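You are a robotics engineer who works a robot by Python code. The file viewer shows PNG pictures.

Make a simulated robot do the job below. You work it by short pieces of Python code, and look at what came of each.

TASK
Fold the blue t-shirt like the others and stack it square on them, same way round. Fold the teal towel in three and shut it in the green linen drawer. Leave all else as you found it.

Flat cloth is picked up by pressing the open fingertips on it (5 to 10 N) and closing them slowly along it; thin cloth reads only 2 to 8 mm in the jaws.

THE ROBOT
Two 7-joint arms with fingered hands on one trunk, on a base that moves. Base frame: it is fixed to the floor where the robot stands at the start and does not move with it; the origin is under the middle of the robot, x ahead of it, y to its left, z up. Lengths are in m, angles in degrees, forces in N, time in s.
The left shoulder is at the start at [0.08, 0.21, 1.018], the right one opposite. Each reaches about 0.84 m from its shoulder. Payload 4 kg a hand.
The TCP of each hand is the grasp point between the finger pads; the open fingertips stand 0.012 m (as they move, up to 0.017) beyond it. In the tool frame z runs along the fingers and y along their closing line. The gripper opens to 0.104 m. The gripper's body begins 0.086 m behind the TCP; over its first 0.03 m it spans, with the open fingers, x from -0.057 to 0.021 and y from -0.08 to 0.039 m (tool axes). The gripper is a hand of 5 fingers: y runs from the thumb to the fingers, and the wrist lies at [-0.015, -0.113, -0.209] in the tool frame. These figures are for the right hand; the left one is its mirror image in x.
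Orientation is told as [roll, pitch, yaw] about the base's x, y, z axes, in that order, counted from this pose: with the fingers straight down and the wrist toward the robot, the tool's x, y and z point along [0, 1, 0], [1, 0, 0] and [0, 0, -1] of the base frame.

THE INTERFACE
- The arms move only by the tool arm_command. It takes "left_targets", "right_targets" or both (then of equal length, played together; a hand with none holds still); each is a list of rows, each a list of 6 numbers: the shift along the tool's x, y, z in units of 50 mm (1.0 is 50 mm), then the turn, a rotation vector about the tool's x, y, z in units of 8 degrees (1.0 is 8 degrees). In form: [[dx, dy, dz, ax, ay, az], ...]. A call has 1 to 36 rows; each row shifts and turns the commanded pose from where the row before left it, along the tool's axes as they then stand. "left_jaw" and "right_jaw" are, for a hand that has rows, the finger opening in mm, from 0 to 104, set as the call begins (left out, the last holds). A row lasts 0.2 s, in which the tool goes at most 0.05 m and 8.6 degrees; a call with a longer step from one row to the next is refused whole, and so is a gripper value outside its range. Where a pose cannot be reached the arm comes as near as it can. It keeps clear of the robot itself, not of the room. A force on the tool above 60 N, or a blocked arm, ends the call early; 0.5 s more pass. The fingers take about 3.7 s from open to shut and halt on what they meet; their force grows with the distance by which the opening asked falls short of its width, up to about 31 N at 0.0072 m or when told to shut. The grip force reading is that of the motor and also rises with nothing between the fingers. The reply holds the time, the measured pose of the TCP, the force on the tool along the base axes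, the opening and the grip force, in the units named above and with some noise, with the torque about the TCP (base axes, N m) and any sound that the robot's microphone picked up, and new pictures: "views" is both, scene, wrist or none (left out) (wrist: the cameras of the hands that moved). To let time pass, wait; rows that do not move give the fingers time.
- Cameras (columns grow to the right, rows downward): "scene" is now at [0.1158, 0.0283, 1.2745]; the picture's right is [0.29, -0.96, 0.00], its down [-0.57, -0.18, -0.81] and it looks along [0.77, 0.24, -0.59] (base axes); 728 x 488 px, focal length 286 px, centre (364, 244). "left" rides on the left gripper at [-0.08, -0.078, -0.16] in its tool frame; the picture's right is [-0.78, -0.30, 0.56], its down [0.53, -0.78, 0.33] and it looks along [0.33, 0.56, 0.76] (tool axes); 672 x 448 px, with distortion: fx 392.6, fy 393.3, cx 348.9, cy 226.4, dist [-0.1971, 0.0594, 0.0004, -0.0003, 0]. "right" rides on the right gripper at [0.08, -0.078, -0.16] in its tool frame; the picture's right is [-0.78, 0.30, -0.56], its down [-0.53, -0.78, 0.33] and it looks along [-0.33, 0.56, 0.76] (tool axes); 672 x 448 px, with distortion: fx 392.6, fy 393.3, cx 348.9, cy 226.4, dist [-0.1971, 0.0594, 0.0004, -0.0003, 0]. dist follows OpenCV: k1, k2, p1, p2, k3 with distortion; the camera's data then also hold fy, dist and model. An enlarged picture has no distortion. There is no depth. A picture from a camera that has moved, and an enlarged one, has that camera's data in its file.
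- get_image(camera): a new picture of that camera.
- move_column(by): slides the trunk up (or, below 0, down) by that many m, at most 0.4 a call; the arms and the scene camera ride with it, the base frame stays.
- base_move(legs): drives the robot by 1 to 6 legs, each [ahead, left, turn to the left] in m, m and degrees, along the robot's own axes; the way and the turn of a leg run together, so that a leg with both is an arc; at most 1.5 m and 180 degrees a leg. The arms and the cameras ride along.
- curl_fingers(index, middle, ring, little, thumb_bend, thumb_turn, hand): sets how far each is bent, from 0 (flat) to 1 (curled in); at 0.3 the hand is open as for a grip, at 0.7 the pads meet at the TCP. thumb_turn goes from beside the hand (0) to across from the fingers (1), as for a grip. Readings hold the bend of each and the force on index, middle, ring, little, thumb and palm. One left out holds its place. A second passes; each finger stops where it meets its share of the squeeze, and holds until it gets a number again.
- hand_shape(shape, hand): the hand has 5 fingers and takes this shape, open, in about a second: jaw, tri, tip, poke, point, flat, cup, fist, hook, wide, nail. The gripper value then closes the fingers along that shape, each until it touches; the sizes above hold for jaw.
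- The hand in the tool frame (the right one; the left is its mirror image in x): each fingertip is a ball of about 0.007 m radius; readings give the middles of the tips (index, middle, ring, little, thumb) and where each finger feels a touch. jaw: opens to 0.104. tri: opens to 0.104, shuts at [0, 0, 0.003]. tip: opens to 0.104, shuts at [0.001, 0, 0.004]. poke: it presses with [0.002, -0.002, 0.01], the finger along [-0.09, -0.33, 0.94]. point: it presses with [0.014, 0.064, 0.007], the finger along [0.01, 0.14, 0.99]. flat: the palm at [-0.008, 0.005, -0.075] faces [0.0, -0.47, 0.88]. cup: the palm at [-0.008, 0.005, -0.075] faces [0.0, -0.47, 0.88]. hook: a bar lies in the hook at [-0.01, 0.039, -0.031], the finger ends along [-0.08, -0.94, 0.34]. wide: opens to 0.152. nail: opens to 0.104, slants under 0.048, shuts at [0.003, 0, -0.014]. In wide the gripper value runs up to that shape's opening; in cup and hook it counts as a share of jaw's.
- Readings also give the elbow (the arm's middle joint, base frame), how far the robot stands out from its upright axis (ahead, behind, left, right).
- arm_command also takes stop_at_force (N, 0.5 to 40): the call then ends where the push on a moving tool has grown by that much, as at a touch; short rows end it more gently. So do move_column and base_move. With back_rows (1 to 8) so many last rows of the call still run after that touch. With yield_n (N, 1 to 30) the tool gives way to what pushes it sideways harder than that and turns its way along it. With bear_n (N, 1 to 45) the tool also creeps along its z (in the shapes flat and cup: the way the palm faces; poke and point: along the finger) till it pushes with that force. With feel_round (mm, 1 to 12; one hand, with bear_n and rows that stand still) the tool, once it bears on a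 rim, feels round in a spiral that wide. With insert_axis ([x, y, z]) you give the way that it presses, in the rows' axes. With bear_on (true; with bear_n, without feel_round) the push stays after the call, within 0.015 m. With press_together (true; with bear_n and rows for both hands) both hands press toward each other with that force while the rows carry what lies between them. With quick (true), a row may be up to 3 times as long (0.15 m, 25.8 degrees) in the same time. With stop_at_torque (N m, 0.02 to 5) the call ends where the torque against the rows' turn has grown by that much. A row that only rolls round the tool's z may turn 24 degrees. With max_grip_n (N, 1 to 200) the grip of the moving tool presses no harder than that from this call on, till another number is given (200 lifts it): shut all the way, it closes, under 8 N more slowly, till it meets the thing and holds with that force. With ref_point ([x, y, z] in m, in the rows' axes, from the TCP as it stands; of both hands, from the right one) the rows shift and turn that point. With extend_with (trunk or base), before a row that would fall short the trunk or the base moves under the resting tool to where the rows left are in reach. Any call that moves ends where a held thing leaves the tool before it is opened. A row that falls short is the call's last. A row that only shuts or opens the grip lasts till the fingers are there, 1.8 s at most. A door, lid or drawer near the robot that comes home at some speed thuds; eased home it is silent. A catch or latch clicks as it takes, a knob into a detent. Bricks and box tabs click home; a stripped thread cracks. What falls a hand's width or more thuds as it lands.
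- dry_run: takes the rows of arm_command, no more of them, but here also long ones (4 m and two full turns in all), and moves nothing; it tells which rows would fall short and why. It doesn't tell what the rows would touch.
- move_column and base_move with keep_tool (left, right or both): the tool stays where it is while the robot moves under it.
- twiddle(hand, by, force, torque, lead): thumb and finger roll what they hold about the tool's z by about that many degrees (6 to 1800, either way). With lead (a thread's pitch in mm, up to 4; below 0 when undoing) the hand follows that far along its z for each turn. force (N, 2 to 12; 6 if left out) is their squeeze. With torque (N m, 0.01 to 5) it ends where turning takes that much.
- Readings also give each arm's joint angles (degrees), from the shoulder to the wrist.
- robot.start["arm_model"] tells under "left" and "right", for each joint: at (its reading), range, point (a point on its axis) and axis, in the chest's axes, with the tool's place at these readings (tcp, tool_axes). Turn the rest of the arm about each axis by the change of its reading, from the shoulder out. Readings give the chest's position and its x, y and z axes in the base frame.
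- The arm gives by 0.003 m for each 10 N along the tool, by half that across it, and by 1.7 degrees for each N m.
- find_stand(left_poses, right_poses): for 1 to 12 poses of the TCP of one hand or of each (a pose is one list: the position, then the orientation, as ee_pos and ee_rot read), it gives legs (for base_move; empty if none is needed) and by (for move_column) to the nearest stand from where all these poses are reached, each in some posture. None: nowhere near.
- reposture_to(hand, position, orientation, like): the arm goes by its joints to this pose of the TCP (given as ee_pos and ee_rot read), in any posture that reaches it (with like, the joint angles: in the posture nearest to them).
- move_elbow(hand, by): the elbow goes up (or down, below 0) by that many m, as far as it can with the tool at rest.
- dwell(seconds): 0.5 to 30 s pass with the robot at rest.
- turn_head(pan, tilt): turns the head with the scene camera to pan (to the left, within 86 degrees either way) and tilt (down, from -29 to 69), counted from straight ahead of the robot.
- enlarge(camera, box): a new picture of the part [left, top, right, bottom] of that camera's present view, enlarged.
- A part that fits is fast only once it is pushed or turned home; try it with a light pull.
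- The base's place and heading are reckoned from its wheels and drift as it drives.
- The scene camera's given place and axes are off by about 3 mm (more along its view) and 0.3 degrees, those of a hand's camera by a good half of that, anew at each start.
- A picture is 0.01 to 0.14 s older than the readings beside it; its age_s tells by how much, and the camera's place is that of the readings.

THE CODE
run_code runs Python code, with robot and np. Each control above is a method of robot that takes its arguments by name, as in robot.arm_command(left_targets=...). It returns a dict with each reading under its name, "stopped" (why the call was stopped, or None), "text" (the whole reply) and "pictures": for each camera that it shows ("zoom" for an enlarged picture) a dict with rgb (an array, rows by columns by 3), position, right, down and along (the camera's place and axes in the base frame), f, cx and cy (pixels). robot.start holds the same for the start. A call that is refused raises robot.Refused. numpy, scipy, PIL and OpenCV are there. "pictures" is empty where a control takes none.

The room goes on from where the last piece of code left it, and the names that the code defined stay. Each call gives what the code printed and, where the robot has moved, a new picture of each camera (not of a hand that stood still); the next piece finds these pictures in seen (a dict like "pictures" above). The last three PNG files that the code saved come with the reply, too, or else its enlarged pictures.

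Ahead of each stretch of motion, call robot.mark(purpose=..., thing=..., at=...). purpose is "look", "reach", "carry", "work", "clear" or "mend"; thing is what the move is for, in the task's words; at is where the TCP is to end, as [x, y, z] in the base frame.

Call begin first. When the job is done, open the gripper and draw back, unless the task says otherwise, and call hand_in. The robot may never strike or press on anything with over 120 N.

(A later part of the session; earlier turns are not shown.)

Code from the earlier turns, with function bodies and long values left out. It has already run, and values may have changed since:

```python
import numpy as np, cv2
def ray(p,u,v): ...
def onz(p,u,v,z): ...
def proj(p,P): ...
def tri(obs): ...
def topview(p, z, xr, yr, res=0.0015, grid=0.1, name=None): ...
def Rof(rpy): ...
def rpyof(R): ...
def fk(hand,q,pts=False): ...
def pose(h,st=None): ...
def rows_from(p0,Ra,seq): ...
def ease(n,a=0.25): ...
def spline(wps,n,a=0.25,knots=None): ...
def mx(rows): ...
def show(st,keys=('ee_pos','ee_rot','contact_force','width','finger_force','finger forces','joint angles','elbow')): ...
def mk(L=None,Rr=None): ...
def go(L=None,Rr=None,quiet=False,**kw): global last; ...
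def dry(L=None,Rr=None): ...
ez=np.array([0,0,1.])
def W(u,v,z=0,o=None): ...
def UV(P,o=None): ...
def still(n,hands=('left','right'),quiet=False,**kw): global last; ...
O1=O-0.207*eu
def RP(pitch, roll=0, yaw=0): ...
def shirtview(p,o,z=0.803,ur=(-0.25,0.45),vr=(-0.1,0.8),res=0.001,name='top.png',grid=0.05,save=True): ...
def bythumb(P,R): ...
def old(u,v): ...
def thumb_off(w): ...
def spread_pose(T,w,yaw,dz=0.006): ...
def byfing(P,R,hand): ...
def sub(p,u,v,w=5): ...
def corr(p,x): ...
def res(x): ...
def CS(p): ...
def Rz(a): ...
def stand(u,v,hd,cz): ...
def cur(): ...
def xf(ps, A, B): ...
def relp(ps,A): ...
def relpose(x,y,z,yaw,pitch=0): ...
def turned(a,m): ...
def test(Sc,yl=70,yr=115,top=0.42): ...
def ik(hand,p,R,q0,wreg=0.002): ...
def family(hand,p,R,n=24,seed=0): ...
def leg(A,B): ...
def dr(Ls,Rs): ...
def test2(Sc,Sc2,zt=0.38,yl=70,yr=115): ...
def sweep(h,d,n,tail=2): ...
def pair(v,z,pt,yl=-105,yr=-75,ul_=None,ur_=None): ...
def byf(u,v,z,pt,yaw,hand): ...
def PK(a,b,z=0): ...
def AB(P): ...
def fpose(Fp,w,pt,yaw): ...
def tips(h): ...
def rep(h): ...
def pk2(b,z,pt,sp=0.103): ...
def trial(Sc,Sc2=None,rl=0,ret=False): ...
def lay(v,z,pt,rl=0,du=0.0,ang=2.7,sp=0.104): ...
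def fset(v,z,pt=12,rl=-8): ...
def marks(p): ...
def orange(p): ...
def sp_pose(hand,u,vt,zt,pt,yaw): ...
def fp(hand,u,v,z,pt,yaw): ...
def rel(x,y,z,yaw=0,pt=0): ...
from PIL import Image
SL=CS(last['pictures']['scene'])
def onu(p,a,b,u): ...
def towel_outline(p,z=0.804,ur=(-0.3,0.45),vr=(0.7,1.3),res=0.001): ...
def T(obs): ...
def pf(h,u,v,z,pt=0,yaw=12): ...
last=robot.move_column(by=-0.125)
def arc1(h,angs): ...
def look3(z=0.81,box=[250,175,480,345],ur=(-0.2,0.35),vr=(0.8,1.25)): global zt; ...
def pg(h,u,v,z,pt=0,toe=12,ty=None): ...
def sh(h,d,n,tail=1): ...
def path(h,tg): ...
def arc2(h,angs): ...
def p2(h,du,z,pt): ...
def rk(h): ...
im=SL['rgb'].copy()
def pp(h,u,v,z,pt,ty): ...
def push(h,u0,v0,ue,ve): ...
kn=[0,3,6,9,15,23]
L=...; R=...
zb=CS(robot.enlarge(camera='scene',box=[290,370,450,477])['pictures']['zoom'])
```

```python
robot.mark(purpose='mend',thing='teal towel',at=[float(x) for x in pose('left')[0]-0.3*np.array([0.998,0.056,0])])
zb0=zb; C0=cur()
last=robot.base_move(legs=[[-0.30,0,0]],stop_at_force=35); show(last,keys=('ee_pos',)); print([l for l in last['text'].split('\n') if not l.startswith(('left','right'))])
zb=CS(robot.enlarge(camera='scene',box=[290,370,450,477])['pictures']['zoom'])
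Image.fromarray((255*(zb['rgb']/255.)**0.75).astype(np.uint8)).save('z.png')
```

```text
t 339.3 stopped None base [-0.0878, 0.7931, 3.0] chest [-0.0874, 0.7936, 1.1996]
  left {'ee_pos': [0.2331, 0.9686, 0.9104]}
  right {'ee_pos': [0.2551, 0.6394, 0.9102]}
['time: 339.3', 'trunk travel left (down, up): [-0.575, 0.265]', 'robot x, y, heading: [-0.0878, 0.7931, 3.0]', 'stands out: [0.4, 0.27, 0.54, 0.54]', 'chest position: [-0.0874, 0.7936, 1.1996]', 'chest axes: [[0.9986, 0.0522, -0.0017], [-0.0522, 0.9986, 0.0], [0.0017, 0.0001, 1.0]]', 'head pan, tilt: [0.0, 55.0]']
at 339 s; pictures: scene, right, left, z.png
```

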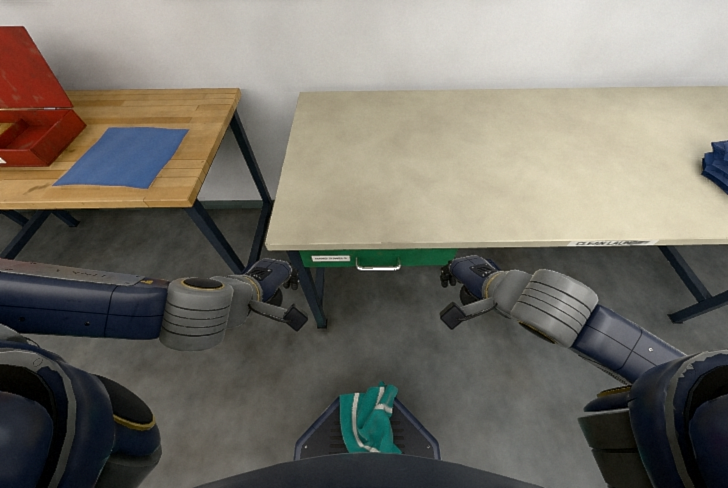

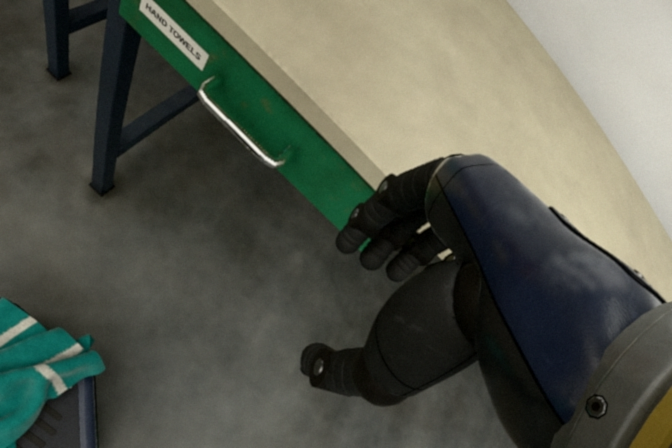

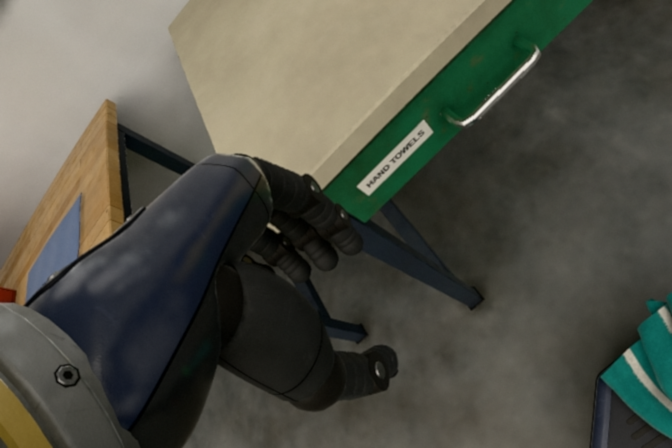

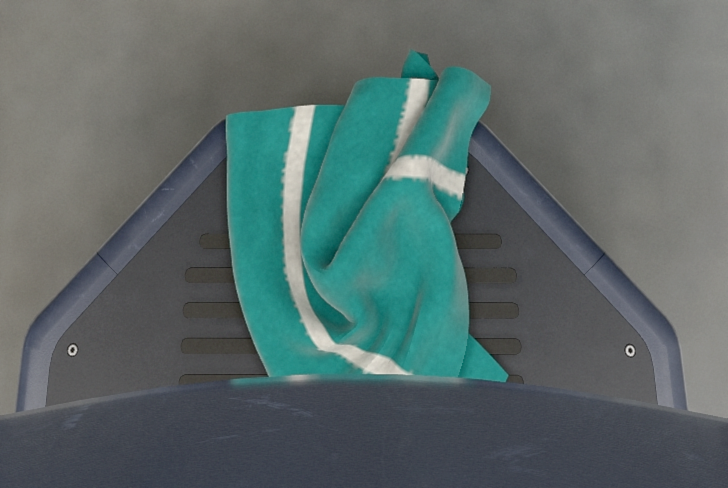

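```python
def RF(P):
    c=cur(); return (Rz(-c[2])@(np.array(P)-np.array([c[0],c[1],0]))).round(3)
def TR(obs):
    X,r=tri(obs); return RF(X),r
sl,sr=seen['left'],seen['right']
print('cornerA',TR([(zb,227,114),(sl,599,377)]))
print('stripe',TR([(zb,304,105),(sl,626,352),(sr,34,320)]))
print('tip',TR([(zb,416,53),(sl,649,301),(sr,90,336)]))
print('mid stripe',TR([(zb,418,79),(sl,662,311),(sr,79,346)]))
print('right stripe',TR([(zb,387,175),(sr,36,368)]))
print('deck corner',TR([(zb,480,121),(sr,94,376)]))
zl=robot.enlarge(camera='left',box=[522,290,672,448])['pictures']['zoom']; zr=robot.enlarge(camera='right',box=[0,290,150,448])['pictures']['zoom']
g=lambda a:(255*(a/255.)**0.6).astype(np.uint8)
Image.fromarray(np.hstack([g(zl['rgb']),g(zr['rgb'])])).save('z.png')
print('handle',T([(sl,537,54),(sr,276,165)]),T([(sl,465,123),(sr,201,93)]))
```

```text
cornerA (array([0.245, 0.101, 0.243]), [0.0017, 0.0017])
stripe (array([0.25 , 0.037, 0.256]), [0.001, 0.0013, 0.0004])
tip (array([ 0.29 , -0.054,  0.257]), [0.0017, 0.0007, 0.0022])
mid stripe (array([ 0.264, -0.054,  0.284]), [0.0017, 0.0027, 0.0015])
right stripe (array([ 0.198, -0.029,  0.292]), [0.0004, 0.0004])
deck corner (array([ 0.244, -0.108,  0.217]), [0.0011, 0.0011])
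handle (array([-0.201,  0.918,  0.708]), [0.0007, 0.0007]) (array([-0.205,  1.034,  0.714]), [0.0006, 0.0006])
at 339 s; pictures: z.png
```

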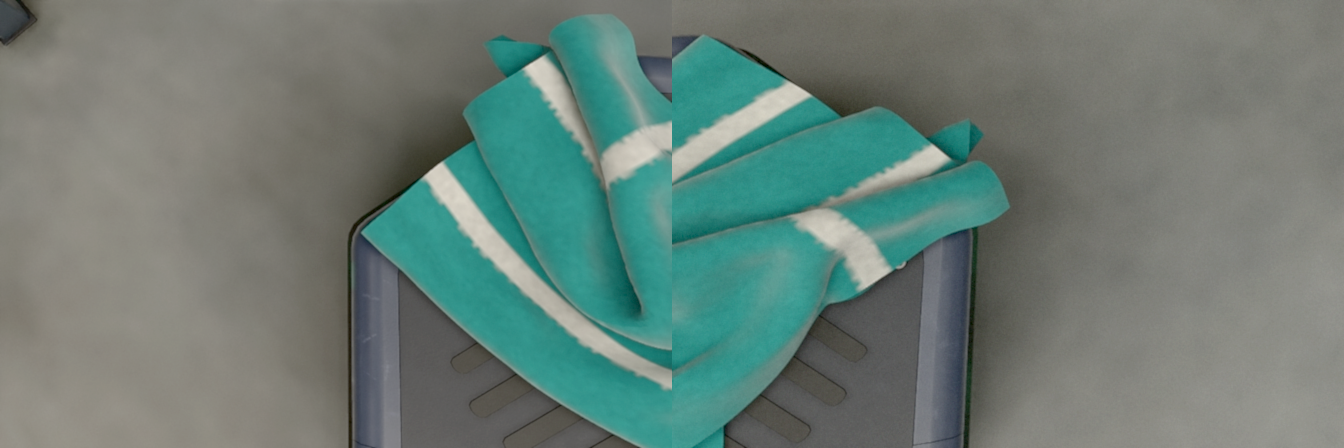

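```python
robot.mark(purpose='mend',thing='teal towel',at=[float(x) for x in pose('left')[0]-0.38*ez])
last=robot.move_column(by=-0.38); show(last,keys=('ee_pos','joint angles'))
sc=CS(robot.get_image(camera='scene')['pictures']['scene'])
zb=CS(robot.enlarge(camera='scene',box=[270,340,490,488])['pictures']['zoom'])
Image.fromarray(g(zb['rgb'])).save('z.png')
def RB(x,y,z,yaw=0,pt=0,roll=0):
    c=cur(); M=Rz(c[2]); return (np.array([c[0],c[1],0])+M@np.array([x,y,z]),M@Rz(yaw)@Rof([roll,pt,0]))
for nm,tg in dict(A_yaw90=(0.222,0.085,0.252,-90,0),A_yaw60=(0.225,0.085,0.252,-60,0),A_hi=(0.222,0.085,0.28,-90,0),A_hi2=(0.222,0.085,0.31,-90,0)).items():
    print(nm); dr([RB(tg[0]+0.03,tg[1]+0.03,0.4,tg[3]*0.7,0),RB(tg[0],tg[1],0.33,tg[3],tg[4]),RB(*tg)],None)
for nm,tg in dict(roll=(0.265,-0.09,0.29,90,0),roll2=(0.275,-0.09,0.29,90,-20)).items():
    print(nm); dr(None,[RB(tg[0]+0.03,tg[1]-0.03,0.42,tg[3]*0.7,0),RB(tg[0],tg[1],0.35,tg[3],tg[4]),RB(*tg)])
```

```text
t 344.5 stopped None base [-0.0877, 0.7931, 3.0] chest [-0.088, 0.7936, 0.8191]
  left {'ee_pos': [0.2324, 0.9684, 0.531], 'joint angles': [57.9, 95.3, -122.9, 141.0, 25.6, -62.3, 94.3]}
  right {'ee_pos': [0.2545, 0.6392, 0.5308], 'joint angles': [84.1, 57.6, -111.4, 140.2, 27.3, -76.0, 45.9]}
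A_yaw90
["left hand would fall short: row 3 (row 3: the arm would meet the robot's body; short by 0.015 m and 0.0 degrees; no clear posture reaches the last pose from here; it does with the base -0.071 m ahead and 0.071 to the left; with extend_with the robot looks for a place from which the rows are in reach)"]
A_yaw60
['left hand would fall short: row 1, 2, 3 (row 1: joint 3 at its end (1 is at the shoulder); short by 0.027 m and 5.0 degrees; no clear posture reaches the last pose from here; it does with the base -0.071 m ahead and 0.071 to the left; with extend_with the robot looks for a place from which the rows are in reach)']
A_hi
['every row is in reach']
A_hi2
['every row is in reach']
roll
['every row is in reach']
roll2
['every row is in reach']
at 344 s; pictures: scene, right, left, z.png
```

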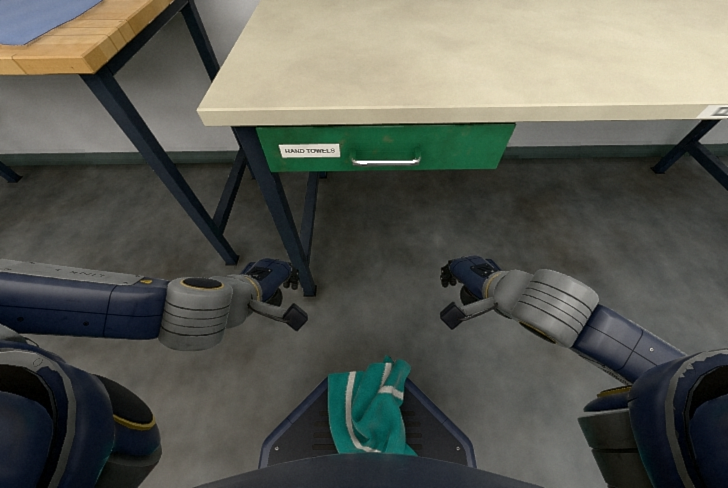

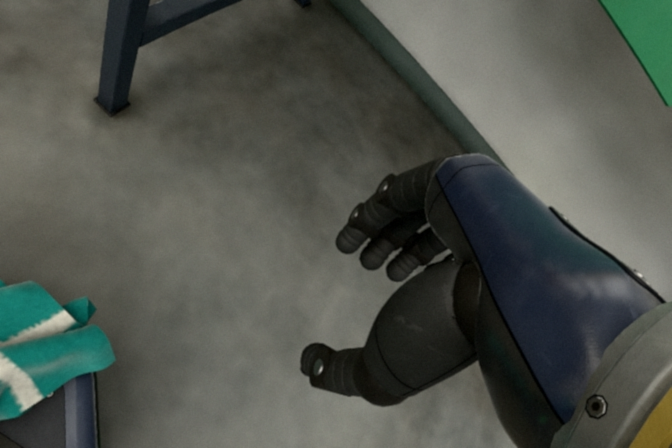

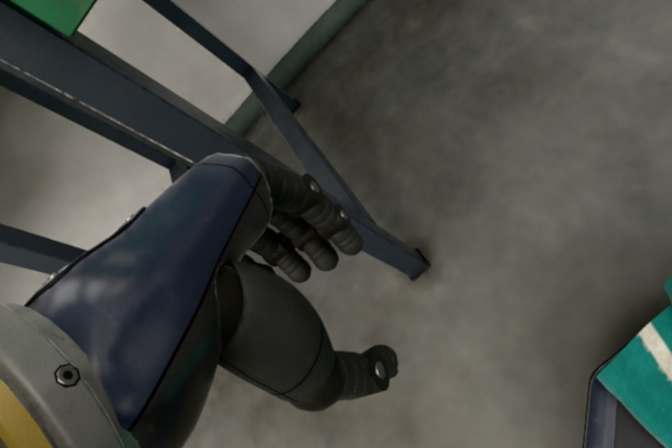

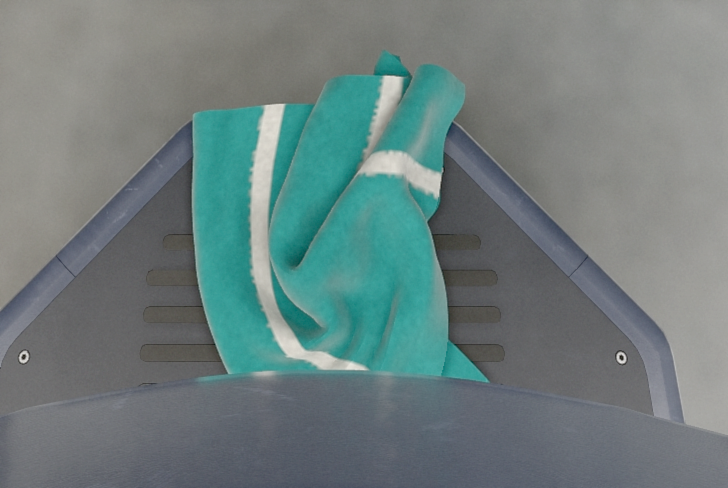

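```python
zs=CS(robot.enlarge(camera='scene',box=[340,345,430,405])['pictures']['zoom'])
zr=robot.enlarge(camera='right',box=[0,265,160,425])['pictures']['zoom']
Image.fromarray(g(zs['rgb'])).resize((1092,732),Image.LANCZOS).save('s.png'); Image.fromarray(g(zr['rgb'])).resize((zr['rgb'].shape[1]*3//2,zr['rgb'].shape[0]*3//2),Image.LANCZOS).save('z.png'); print(zr['rgb'].shape)
```

```text
(448, 672, 3)
at 344 s; pictures: s.png, z.png
```

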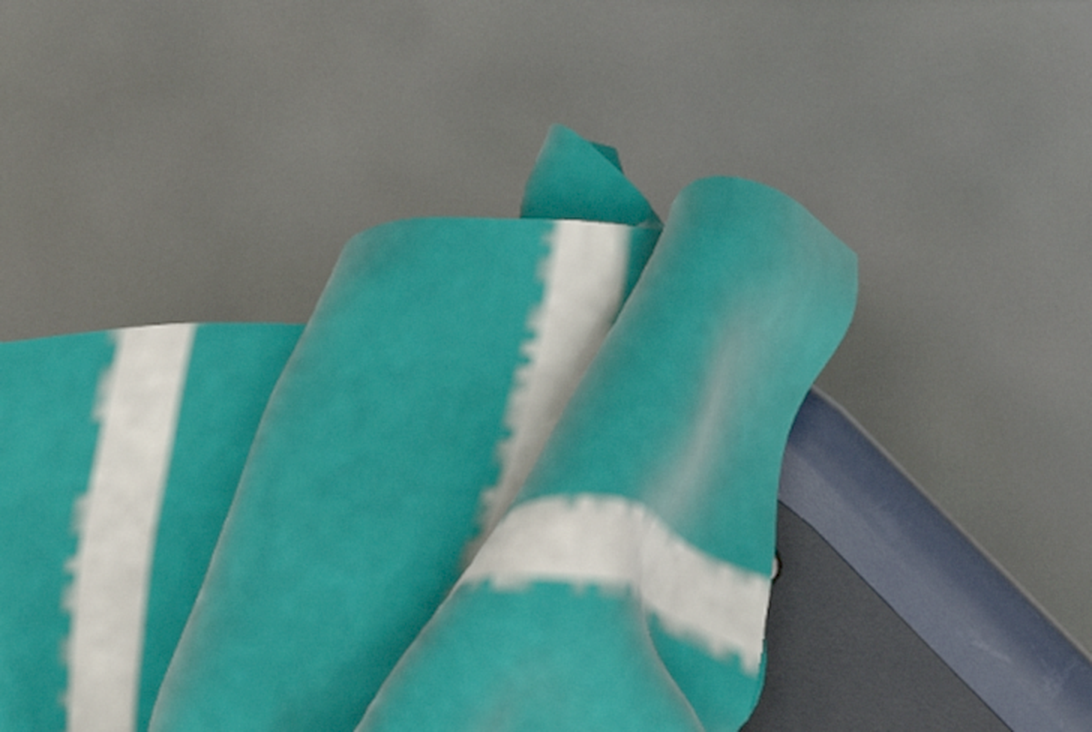

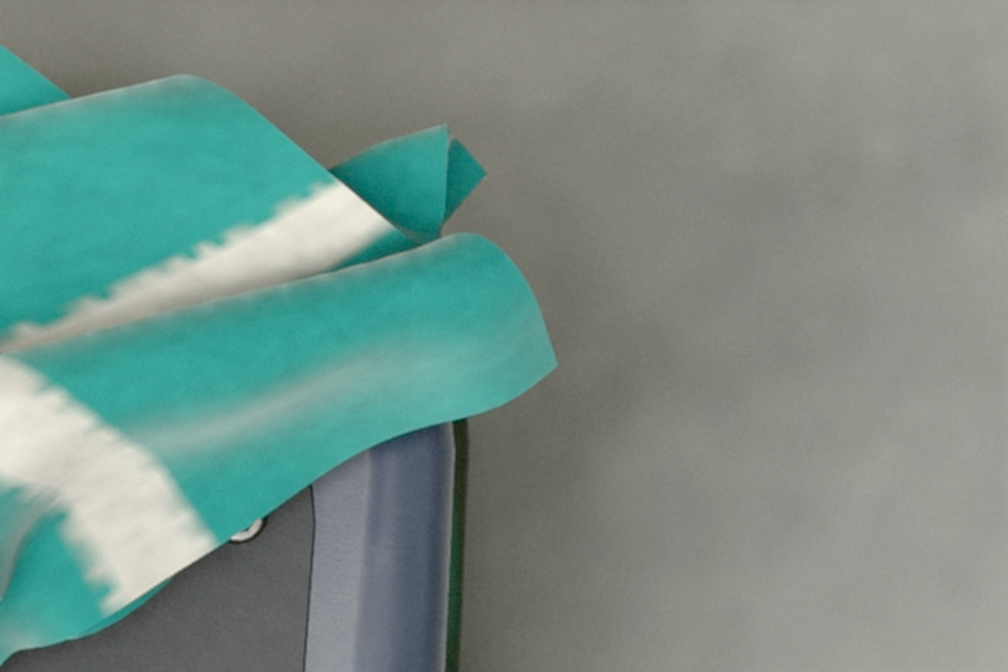

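```python
k=1/1.5
P3={}
for nm,(a,b) in dict(C=((857,258),(557,365)),apex=((735,177),(478,236)),st1=((769,577),(215,545)),st2=((757,675),(110,612)),B1=((556,124),(446,124)),B2=((617,149),(486,174)),mid=((592,222),(358,202)),ridge=((642,507),(143,452)),plt=((350,240),(185,76))).items():
    P3[nm],r=TR([(zs,a[0]*k,a[1]*k),(zr,b[0]*k,b[1]*k)]); print(nm,P3[nm],r)
# edge curves: match by epipolar crossing
def cross(pa,ptsA,pb,polyB):
    out=[]
    B=np.array(polyB,float); t=np.linspace(0,len(B)-1,200); Bd=np.c_[np.interp(t,range(len(B)),B[:,0]),np.interp(t,range(len(B)),B[:,1])]
    for a in ptsA:
        rs=[tri([(pa,*a),(pb,*b)]) for b in Bd]; i=np.argmin([sum(r[1]) for r in rs]); out.append((RF(rs[i][0]).tolist(),rs[i][1][0]))
    return out
print('long',cross(zs,np.array([(856,300),(835,350),(810,392),(785,450),(777,520)])*k,zr,np.array([(557,365),(520,395),(470,416),(400,432),(340,466),(280,505),(215,545)])*k))
print('short',cross(zs,np.array([(830,228),(795,198),(765,183),(700,180)])*k,zr,np.array([(557,365),(540,308),(520,270),(495,243),(465,233),(430,243)])*k))
```

```text
C [ 0.266 -0.115  0.249] [0.0011, 0.0011]
apex [ 0.271 -0.082  0.305] [0.0029, 0.0029]
st1 [ 0.202 -0.089  0.263] [0.0007, 0.0007]
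st2 [ 0.184 -0.085  0.266] [0.001, 0.001]
B1 [ 0.292 -0.051  0.255] [0.001, 0.001]
B2 [ 0.291 -0.065  0.238] [0.001, 0.001]
mid [ 0.266 -0.056  0.283] [0.0009, 0.0009]
ridge [ 0.211 -0.065  0.281] [0.0016, 0.0016]
plt [ 0.267 -0.005  0.263] [0.0008, 0.0008]
long [([0.25, -0.11, 0.284], 0.0), ([0.233, -0.099, 0.321], 0.0), ([0.231, -0.098, 0.29], 0.0), ([0.225, -0.095, 0.265], 0.0), ([0.21, -0.092, 0.272], 0.0)]
short [([0.269, -0.109, 0.26], 0.0001), ([0.273, -0.101, 0.269], 0.0), ([0.275, -0.094, 0.273], 0.0), ([0.279, -0.082, 0.26], 0.0)]
at 344 s; pictures: none, as the robot has not moved
```

```python
tg=RB(0.265,-0.092,0.315,70,-5)
R=spline([pose('right'),RB(0.30,-0.125,0.42,50,-3),tg],14)
print(mx(rows_from(*pose('right'),R)))
ok=dr(None,R+[RB(0.265,-0.092,0.29,70,-5),RB(0.265,-0.092,0.275,70,-5),RB(0.265,-0.092,0.266,70,-5),RB(0.265,-0.092,0.26,70,-5)])
if dr(None,R):
    robot.mark(purpose='mend',thing='teal towel',at=[float(x) for x in tg[0]])
    go(None,R,right_jaw=46)
    print([RF(t).tolist() for t in tips('right')])
    zr2=robot.enlarge(camera='right',box=[200,200,480,448])['pictures']['zoom']
    zs2=CS(robot.enlarge(camera='scene',box=[340,335,450,410])['pictures']['zoom'])
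    Image.fromarray(g(zs2['rgb'])).save('s.png'); Image.fromarray(g(zr2['rgb'])).resize((1008,672),Image.LANCZOS).save('z.png')
```

```text
(np.float64(0.029402578521716717), np.float64(5.207506907479679))
['every row is in reach']
['every row is in reach']
t 347.7 stopped None base [-0.0877, 0.7931, 3.0] chest [-0.0879, 0.7937, 0.8196]
  left {'ee_pos': [0.2325, 0.9684, 0.5308], 'ee_rot': [0.1, 0.3, -8.1], 'contact_force': [-2.3, 1.5, -0.6], 'width': 0.049, 'finger_force': 0.2, 'finger forces': [0.1, 0.1, 0.1, 0.0, 0.0, 0.0], 'joint angles': [57.8, 95.2, -123.1, 140.9, 25.4, -62.3, 94.3], 'elbow': [0.11, 1.276, 0.858]}
  right {'ee_pos': [0.182, 0.7151, 0.3148], 'ee_rot': [-0.3, -4.8, 73.1], 'contact_force': [2.7, -1.5, -0.6], 'width': 0.0467, 'finger_force': 0.1, 'finger forces': [0.0, 0.0, 0.1, 0.0, 0.0, 0.0], 'joint angles': [75.3, 55.5, -146.7, 102.9, 44.4, -15.5, -15.4], 'elbow': [0.069, 0.34, 0.664]}
  TEXT: ["right joints allow a turn about the tool's z of: [0.0, -10.0]"]
[[0.27, -0.062, 0.313], [0.286, -0.068, 0.314], [0.302, -0.073, 0.317], [0.316, -0.078, 0.33], [0.255, -0.121, 0.31]]
at 348 s; pictures: scene, right, s.png, z.png
```

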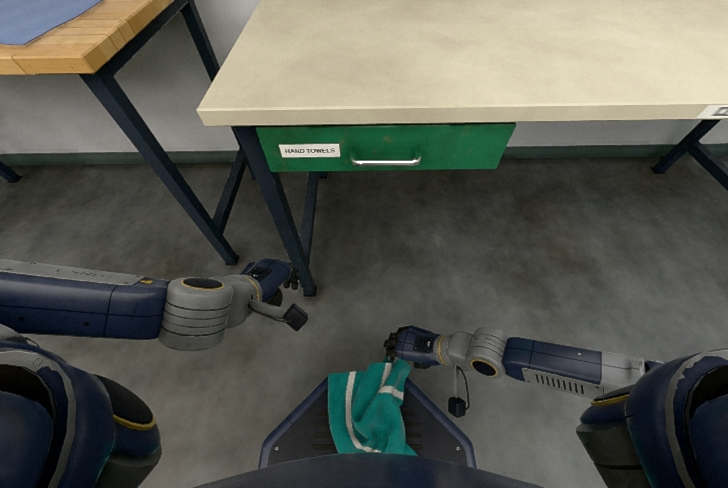

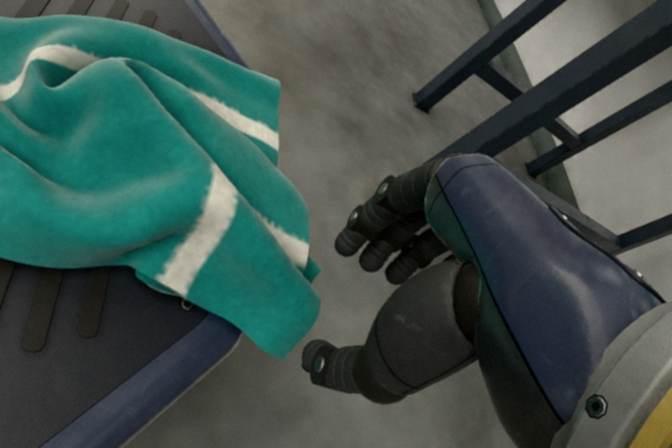

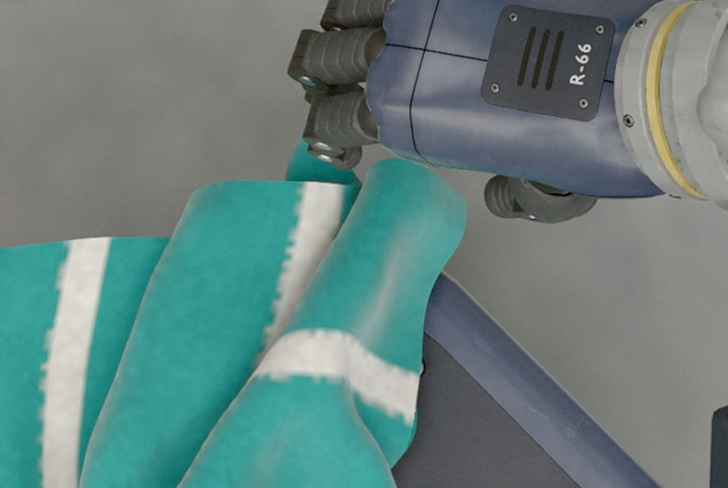

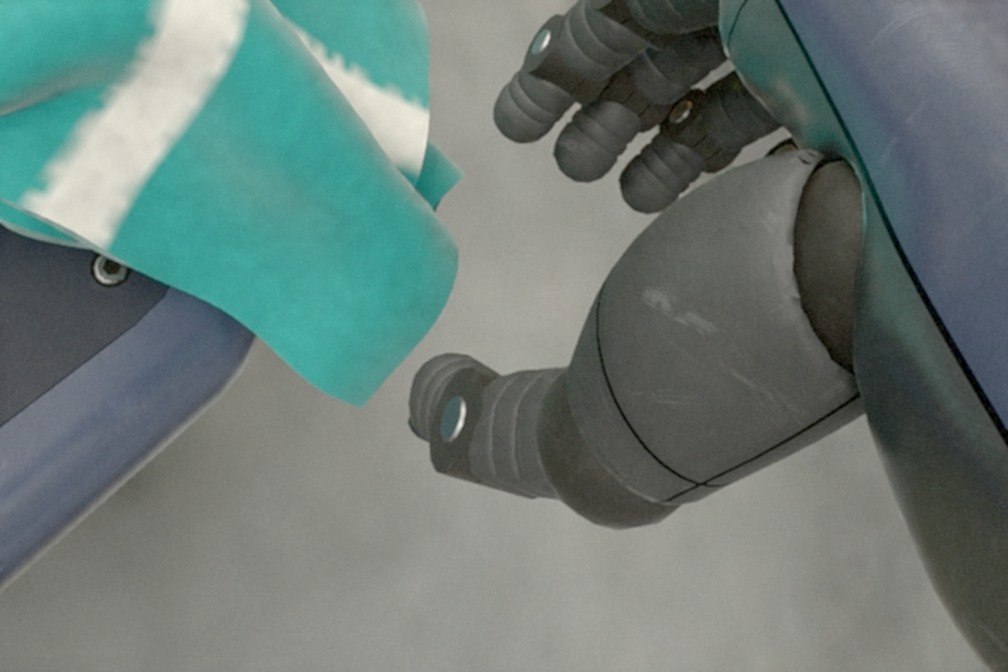

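```python
sr2=seen['right']
print('C',TR([(zs,857*k,258*k),(zr,557*k,365*k),(zr2,361*k,405*k)]))
print('st1',TR([(zs,769*k,577*k),(zr,215*k,545*k),(zr2,108*k,250*k)]))
print('mid',TR([(zs,628*k,226*k),(zr,388*k,224*k),(zr2,420*k,175*k)]))
print('screw',TR([(zs,772*k,566*k),(zr,246*k,529*k),(zr2,110*k,270*k)]))
print('long',cross(zr,np.array([(520,395),(470,416),(400,432),(340,466),(280,505)])*k,zr2,np.array([(361,405),(320,390),(280,358),(245,325),(200,300),(160,283),(108,250)])*k))
print('long',cross(zs,np.array([(856,300),(835,350),(810,392),(785,450),(777,520)])*k,zr2,np.array([(361,405),(320,390),(280,358),(245,325),(200,300),(160,283),(108,250)])*k))
print('short',cross(zr,np.array([(540,308),(520,270),(495,243),(465,233)])*k,zr2,np.array([(361,405),(400,368),(435,325),(455,282),(457,250),(440,218)])*k))
print('roll top',cross(zs,np.array([(560,498),(590,494),(620,498)])*k,zr2,np.array([(108,250),(150,175),(200,118),(232,60),(246,10)])*k))
for z in (0.26,0.255,0.25,0.245):
    print(z); dr(None,[RB(0.263,-0.097,0.28,70,-10),RB(0.263,-0.097,z,70,-15)])
```

```text
C (array([ 0.265, -0.114,  0.255]), [0.0014, 0.0014, 0.0009])
st1 (array([ 0.202, -0.089,  0.266]), [0.0009, 0.0007, 0.0002])
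mid (array([ 0.266, -0.063,  0.277]), [0.001, 0.0011, 0.0001])
screw (array([ 0.205, -0.091,  0.256]), [0.0014, 0.0013, 0.0007])
long [([0.256, -0.113, 0.26], 0.0), ([0.247, -0.108, 0.259], 0.0001), ([0.237, -0.099, 0.254], 0.0), ([0.225, -0.095, 0.257], 0.0), ([0.214, -0.092, 0.26], 0.0001)]
long [([0.254, -0.113, 0.263], 0.0), ([0.244, -0.108, 0.262], 0.0001), ([0.236, -0.102, 0.261], 0.0001), ([0.225, -0.096, 0.259], 0.0), ([0.212, -0.093, 0.263], 0.0)]
short [([0.273, -0.101, 0.266], 0.0), ([0.276, -0.091, 0.274], 0.0), ([0.277, -0.082, 0.276], 0.0), ([0.275, -0.076, 0.275], 0.0)]
roll top [([0.221, -0.05, 0.231], 0.0), ([0.217, -0.055, 0.258], 0.0), ([0.213, -0.059, 0.279], 0.0)]
0.26
['right hand would fall short: row 2 (row 2: joint 1, 3 at its end (1 is at the shoulder); short by 0.01 m and 3.0 degrees; another posture of the arm reaches the last pose; with extend_with the robot looks for a place from which the rows are in reach)']
0.255
['right hand would fall short: row 2 (row 2: joint 1, 3 at its end (1 is at the shoulder); short by 0.013 m and 3.0 degrees; the last pose is in reach with the trunk moved by -0.1 m; with extend_with the robot looks for a place from which the rows are in reach)']
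0.25
['right hand would fall short: row 2 (row 2: joint 1, 3 at its end (1 is at the shoulder); short by 0.02 m and 3.0 degrees; no clear posture reaches the last pose from here; it does with the base 0.0 m ahead and 0.1 to the left; it does with the tool turned by [14.0, -4.0, 0.0] degrees about the base axes; with extend_with the robot looks for a place from which the rows are in reach)']
0.245
['right hand would fall short: row 2 (row 2: joint 1, 3 at its end (1 is at the shoulder); short by 0.024 m and 3.0 degrees; no clear posture reaches the last pose from here; it does with the base 0.0 m ahead and 0.1 to the left; with extend_with the robot looks for a place from which the rows are in reach)']
at 348 s; pictures: scene
```

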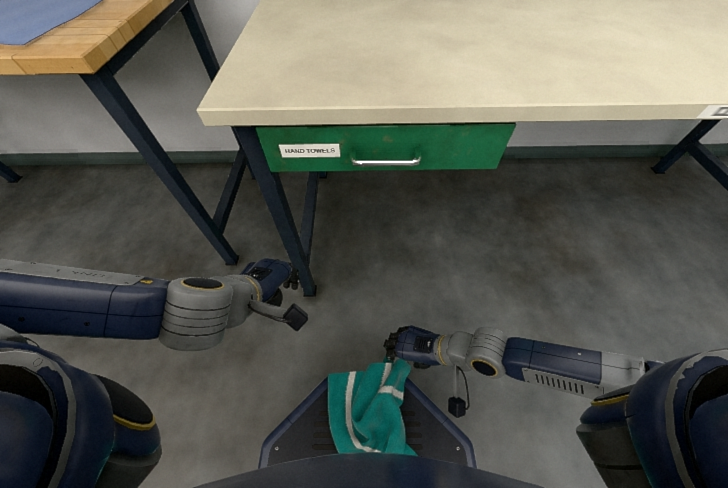

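```python
def appr(x,y,z,yaw,pt,back=0.04):
    d=Rz(yaw)@np.array([1.,0,0])
    return [RB(x-1.3*back*d[0],y-1.3*back*d[1],z+0.03,(yaw+70)/2+10,pt*0.6),RB(x-back*d[0],y-back*d[1],z+0.002,yaw,pt),RB(x-0.5*back*d[0],y-0.5*back*d[1],z,yaw,pt),RB(x,y,z,yaw,pt)]
for yaw in (80,100,120):
    for pt in (-40,-55):
        print(yaw,pt); dr(None,spline([pose('right')]+appr(0.263,-0.101,0.266,yaw,pt),16))
```

```text
80 -40
['every row is in reach']
80 -55
['every row is in reach']
100 -40
['every row is in reach']
100 -55
['every row is in reach']
120 -40
['every row is in reach']
120 -55
['right hand would fall short: row 13, 14 (row 13: joint 4 at its end (1 is at the shoulder); short by 0.007 m and 5.0 degrees; the last pose is in reach with the trunk moved by -0.1 m; with extend_with the robot looks for a place from which the rows are in reach)']
at 348 s; pictures: scene
```

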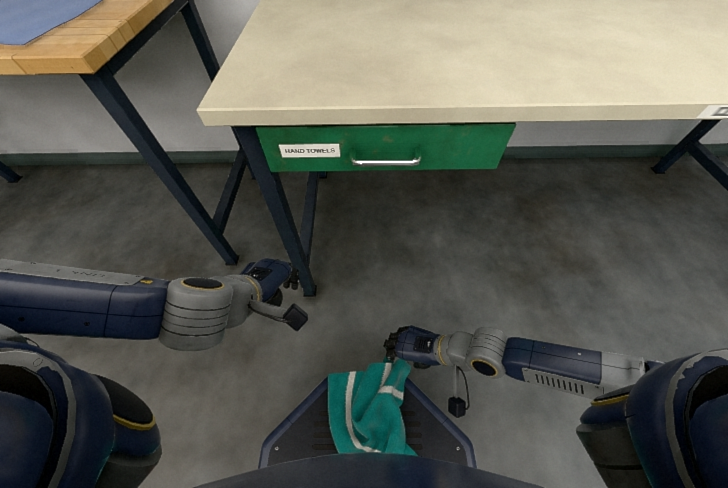

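```python
R=spline([pose('right')]+appr(0.262,-0.099,0.2655,100,-55,back=0.035),18,knots=[0,5,8.5,10.5,13])
print(mx(rows_from(*pose('right'),R)))
if dr(None,R):
    robot.mark(purpose='mend',thing='teal towel',at=[float(x) for x in R[-1][0]])
    go(None,R,right_jaw=36)
    print(RF(pose('right')[0]),[RF(t).tolist() for t in tips('right')])
    zr3=robot.enlarge(camera='right',box=[200,200,480,448])['pictures']['zoom']
    zs3=CS(robot.enlarge(camera='scene',box=[350,335,460,410])['pictures']['zoom'])
    Image.fromarray(g(zs3['rgb'])).save('s.png'); Image.fromarray(g(zr3['rgb'])).resize((1008,672),Image.LANCZOS).save('z.png')
```

```text
(np.float64(0.010847969678795205), np.float64(6.88165348169886))
['every row is in reach']
t 351.6 stopped None base [-0.0877, 0.7931, 3.0] chest [-0.0878, 0.7938, 0.8196]
  left {'ee_pos': [0.2324, 0.9686, 0.5305], 'ee_rot': [0.1, 0.3, -8.0], 'contact_force': [-3.1, 1.1, -1.1], 'width': 0.049, 'finger_force': 0.0, 'finger forces': [0.0, 0.0, 0.0, 0.0, 0.1, 0.1], 'joint angles': [57.8, 95.1, -123.2, 140.9, 25.3, -62.4, 94.3], 'elbow': [0.11, 1.276, 0.857]}
  right {'ee_pos': [0.1784, 0.7082, 0.2654], 'ee_rot': [0.3, -55.3, 102.9], 'contact_force': [-1.9, -2.2, -1.6], 'width': 0.0365, 'finger_force': 0.0, 'finger forces': [0.0, 0.0, 0.0, 0.0, 0.1, 0.0], 'joint angles': [41.1, 26.1, -90.5, 12.9, 136.0, -103.2, -152.9], 'elbow': [0.093, 0.491, 0.55]}
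  TEXT: ["right joints allow a turn about the tool's z of: [10.0, -20.0]"]
[ 0.261 -0.099  0.265] [[0.253, -0.082, 0.284], [0.269, -0.079, 0.284], [0.285, -0.079, 0.287], [0.303, -0.085, 0.294], [0.263, -0.111, 0.243]]
at 352 s; pictures: scene, right, s.png, z.png
```

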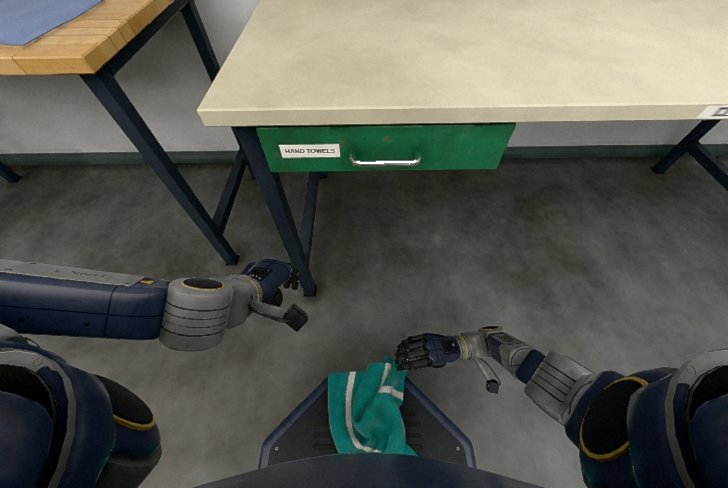

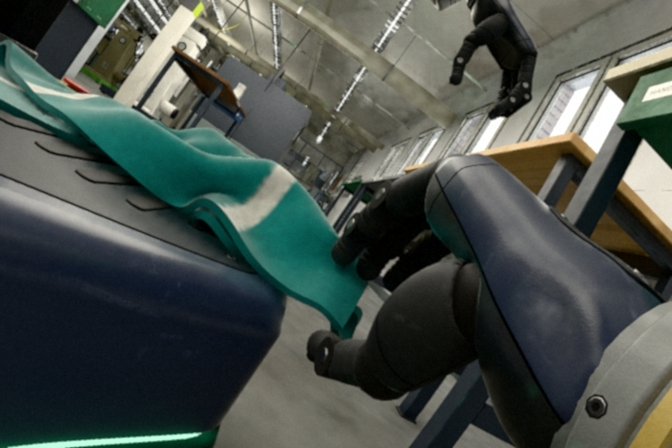

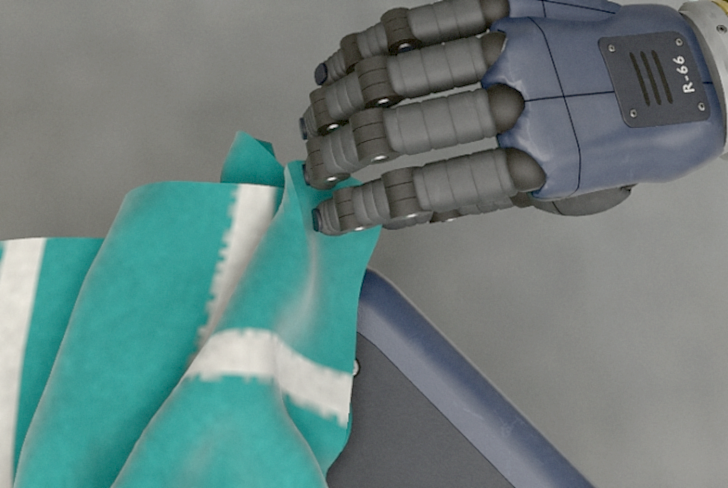

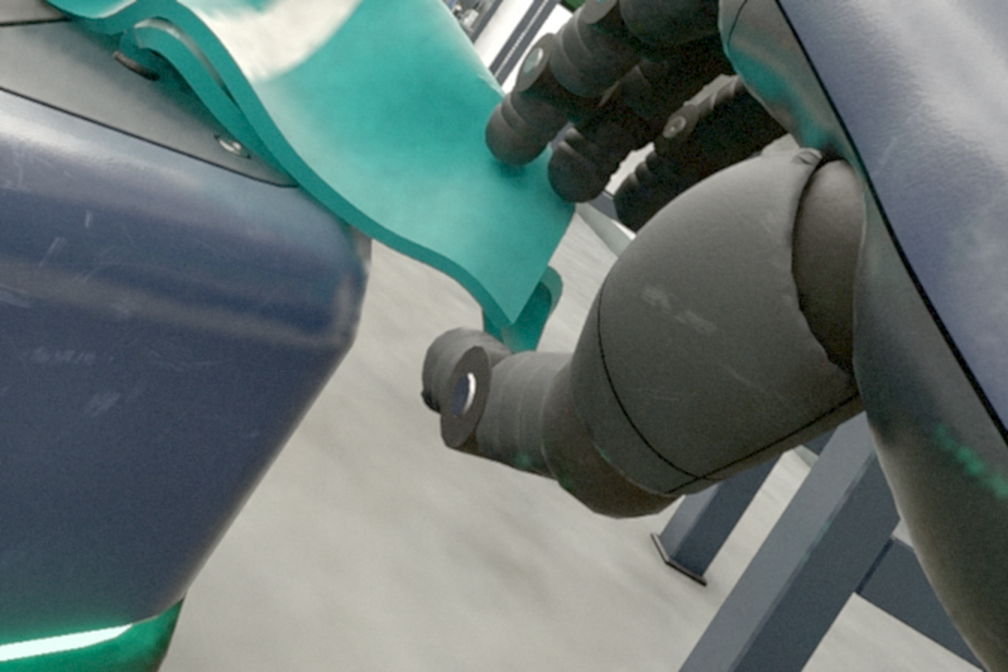

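```python
still(8,hands=('right',),right_jaw=0,max_grip_n=22)
zr4=robot.enlarge(camera='right',box=[200,200,480,448])['pictures']['zoom']
R=spline([pose('right'),RB(0.265,-0.10,0.30,97,-50),RB(0.275,-0.10,0.35,90,-42)],7)
if dr(None,R):
    robot.mark(purpose='mend',thing='teal towel',at=[float(x) for x in R[-1][0]])
    go(None,R)
zr3=robot.enlarge(camera='right',box=[200,200,480,448])['pictures']['zoom']
zs3=CS(robot.enlarge(camera='scene',box=[300,320,480,460])['pictures']['zoom'])
Image.fromarray(g(zs3['rgb'])).save('s.png'); Image.fromarray(np.hstack([g(zr4['rgb']),g(zr3['rgb'])])).save('z.png')
```

```text
t 355.1 stopped None base [-0.0877, 0.7931, 3.0] chest [-0.0878, 0.7938, 0.8196]
  left {'ee_pos': [0.2324, 0.9686, 0.5305], 'ee_rot': [0.1, 0.3, -8.0], 'contact_force': [-3.1, 1.1, -1.1], 'width': 0.049, 'finger_force': 0.0, 'finger forces': [0.0, 0.0, 0.0, 0.0, 0.0, 0.1], 'joint angles': [57.8, 95.1, -123.2, 140.9, 25.3, -62.4, 94.3], 'elbow': [0.11, 1.276, 0.857]}
  right {'ee_pos': [0.1785, 0.7081, 0.2653], 'ee_rot': [0.2, -55.3, 103.0], 'contact_force': [-1.9, -2.3, -1.5], 'width': 0.0, 'finger_force': 21.8, 'finger forces': [0.0, 0.1, 0.0, 0.0, 0.0, 0.0], 'joint angles': [41.0, 26.2, -90.5, 12.9, 136.1, -103.2, -152.9], 'elbow': [0.094, 0.491, 0.55]}
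['every row is in reach']
t 357.0 stopped None base [-0.0877, 0.7931, 3.0] chest [-0.088, 0.7937, 0.8189]
  left {'ee_pos': [0.2325, 0.9685, 0.5305], 'ee_rot': [0.1, 0.3, -8.1], 'contact_force': [-3.1, 0.8, -1.8], 'width': 0.049, 'finger_force': 0.1, 'finger forces': [0.1, 0.0, 0.0, 0.1, 0.0, 0.1], 'joint angles': [57.8, 95.3, -123.0, 141.0, 25.5, -62.3, 94.3], 'elbow': [0.11, 1.276, 0.857]}
  right {'ee_pos': [0.192, 0.7083, 0.35], 'ee_rot': [0.4, -42.4, 92.5], 'contact_force': [-0.9, -0.9, -1.3], 'width': 0.0, 'finger_force': 21.6, 'finger forces': [0.1, 0.0, 0.0, 0.1, 0.0, 0.0], 'joint angles': [97.5, 35.5, -125.1, 73.1, 122.7, -74.0, -122.1], 'elbow': [-0.029, 0.406, 0.582]}
  TEXT: ["right joints allow a turn about the tool's z of: [40.0, -90.0]"]
at 357 s; pictures: scene, right, s.png, z.png
```

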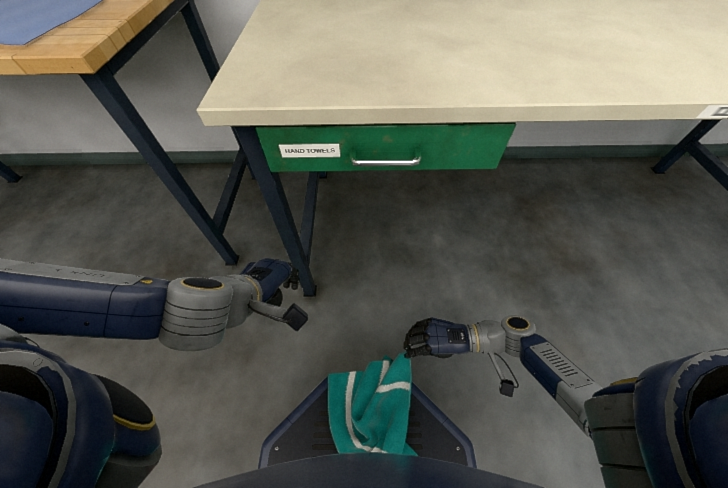

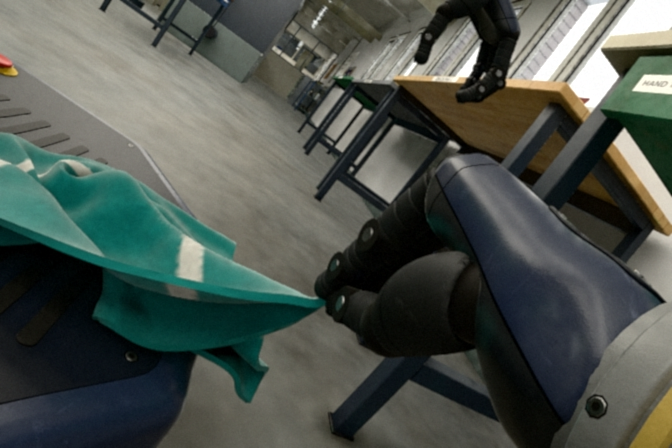

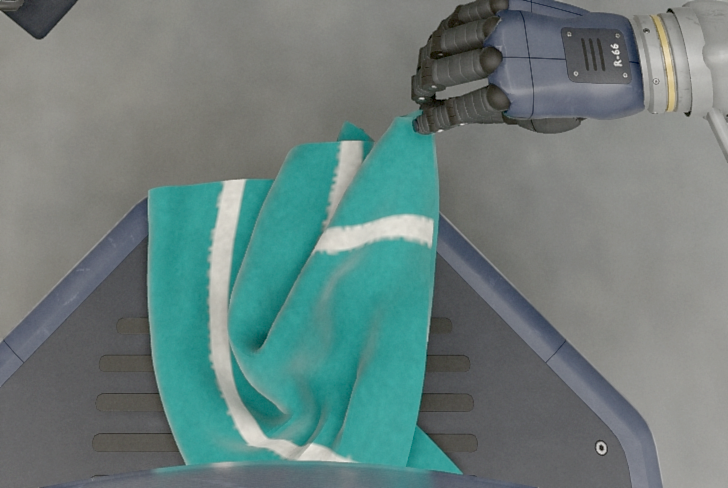

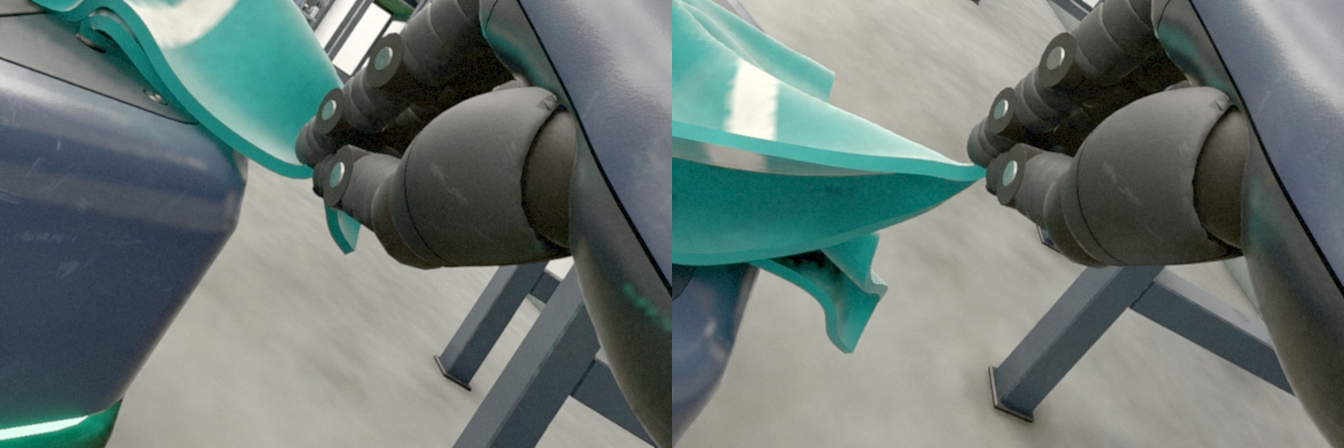

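```python
R=spline([pose('right'),RB(0.29,-0.09,0.46,75,-38),RB(0.32,-0.08,0.60,55,-42),RB(0.37,-0.08,0.76,40,-50)],18)
print(mx(rows_from(*pose('right'),R)))
if dr(None,R):
    robot.mark(purpose='mend',thing='teal towel',at=[float(x) for x in R[-1][0]+0.4*ez])
    go(None,R)
    if last['stopped'] is None:
        last=robot.move_column(by=0.4); show(last,keys=('ee_pos','joint angles','width'))
```

```text
(np.float64(0.02988929374157828), np.float64(4.2356169475402945))
["right hand would fall short: row 14, 15, 16, 17, 18 (row 14: the arm would meet the robot's body; short by 0.017 m and 2.0 degrees; the last pose is in reach with the trunk moved by -0.1 m; with extend_with the robot looks for a place from which the rows are in reach)"]
at 357 s; pictures: scene
```

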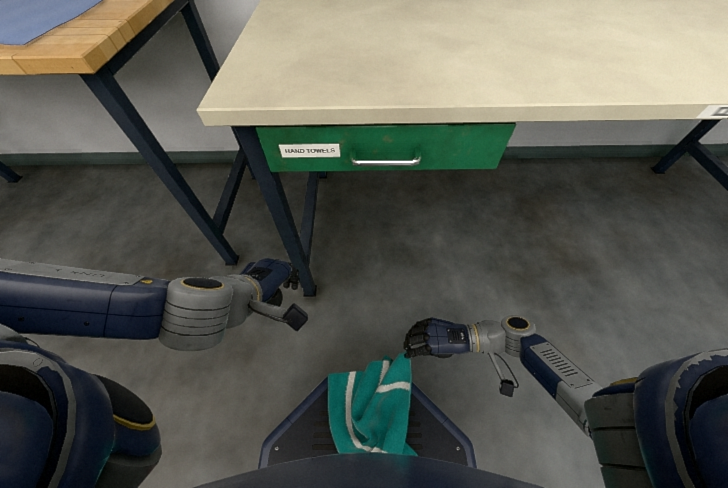

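```python
cands={'a':[RB(0.30,-0.09,0.46,82,-40),RB(0.35,-0.08,0.60,75,-45),RB(0.41,-0.07,0.74,70,-50)],
'b':[RB(0.30,-0.09,0.46,82,-35),RB(0.35,-0.08,0.60,70,-30),RB(0.41,-0.07,0.72,55,-30)],
'c':[RB(0.30,-0.09,0.46,88,-45),RB(0.35,-0.08,0.60,85,-55),RB(0.40,-0.07,0.74,80,-65)]}
for n,c in cands.items():
    print(n); dr(None,spline([pose('right')]+c,16))
```

```text
a
['every row is in reach']
b
['every row is in reach']
c
['every row is in reach']
at 357 s; pictures: scene
```

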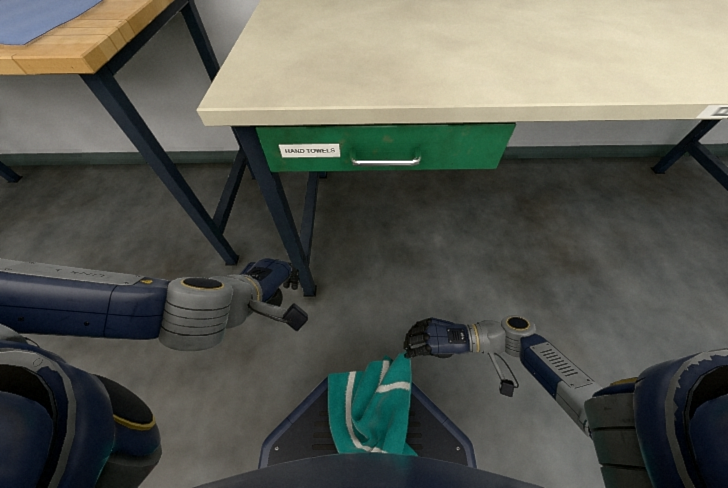

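```python
R=spline([pose('right'),RB(0.295,-0.09,0.46,82,-40),RB(0.34,-0.08,0.60,75,-45),RB(0.39,-0.07,0.73,70,-50)],16)
print(mx(rows_from(*pose('right'),R)))
if dr(None,R):
    robot.mark(purpose='mend',thing='teal towel',at=[float(x) for x in R[-1][0]+0.4*ez])
    go(None,R)
    if last['stopped'] is None:
        last=robot.move_column(by=0.4); show(last,keys=('ee_pos','joint angles','width'))
```

```text
(np.float64(0.03179340889412073), np.float64(2.2960283772298777))
['every row is in reach']
t 360.5 stopped None base [-0.0877, 0.7931, 3.0] chest [-0.0878, 0.7935, 0.8198]
  left {'ee_pos': [0.2324, 0.9683, 0.5307], 'ee_rot': [0.1, 0.3, -8.1], 'contact_force': [-3.0, -0.5, -2.0], 'width': 0.049, 'finger_force': 0.0, 'finger forces': [0.1, 0.0, 0.0, 0.0, 0.1, 0.0], 'joint angles': [57.8, 95.1, -123.2, 140.9, 25.2, -62.4, 94.3], 'elbow': [0.11, 1.276, 0.857]}
  right {'ee_pos': [0.304, 0.7458, 0.7305], 'ee_rot': [-0.7, -49.6, 73.5], 'contact_force': [0.0, -1.4, -1.3], 'width': 0.0, 'finger_force': 22.0, 'finger forces': [0.0, 0.0, 0.0, 0.1, 0.0, 0.0], 'joint angles': [80.5, 69.3, -88.6, 121.3, 138.7, -34.4, -64.1], 'elbow': [0.043, 0.31, 0.714]}
  TEXT: ["right joints allow a turn about the tool's z of: [40.0, -180.0]"]
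t 366.4 stopped None base [-0.0877, 0.7931, 3.0] chest [-0.0871, 0.7935, 1.2184]
  left {'ee_pos': [0.2332, 0.9687, 0.9304], 'joint angles': [57.9, 95.4, -123.0, 141.0, 25.6, -62.2, 94.3], 'width': 0.049}
  right {'ee_pos': [0.3044, 0.7462, 1.1304], 'joint angles': [80.5, 69.5, -88.5, 121.5, 138.8, -34.2, -64.0], 'width': 0.0}
at 366 s; pictures: scene, right, left
```

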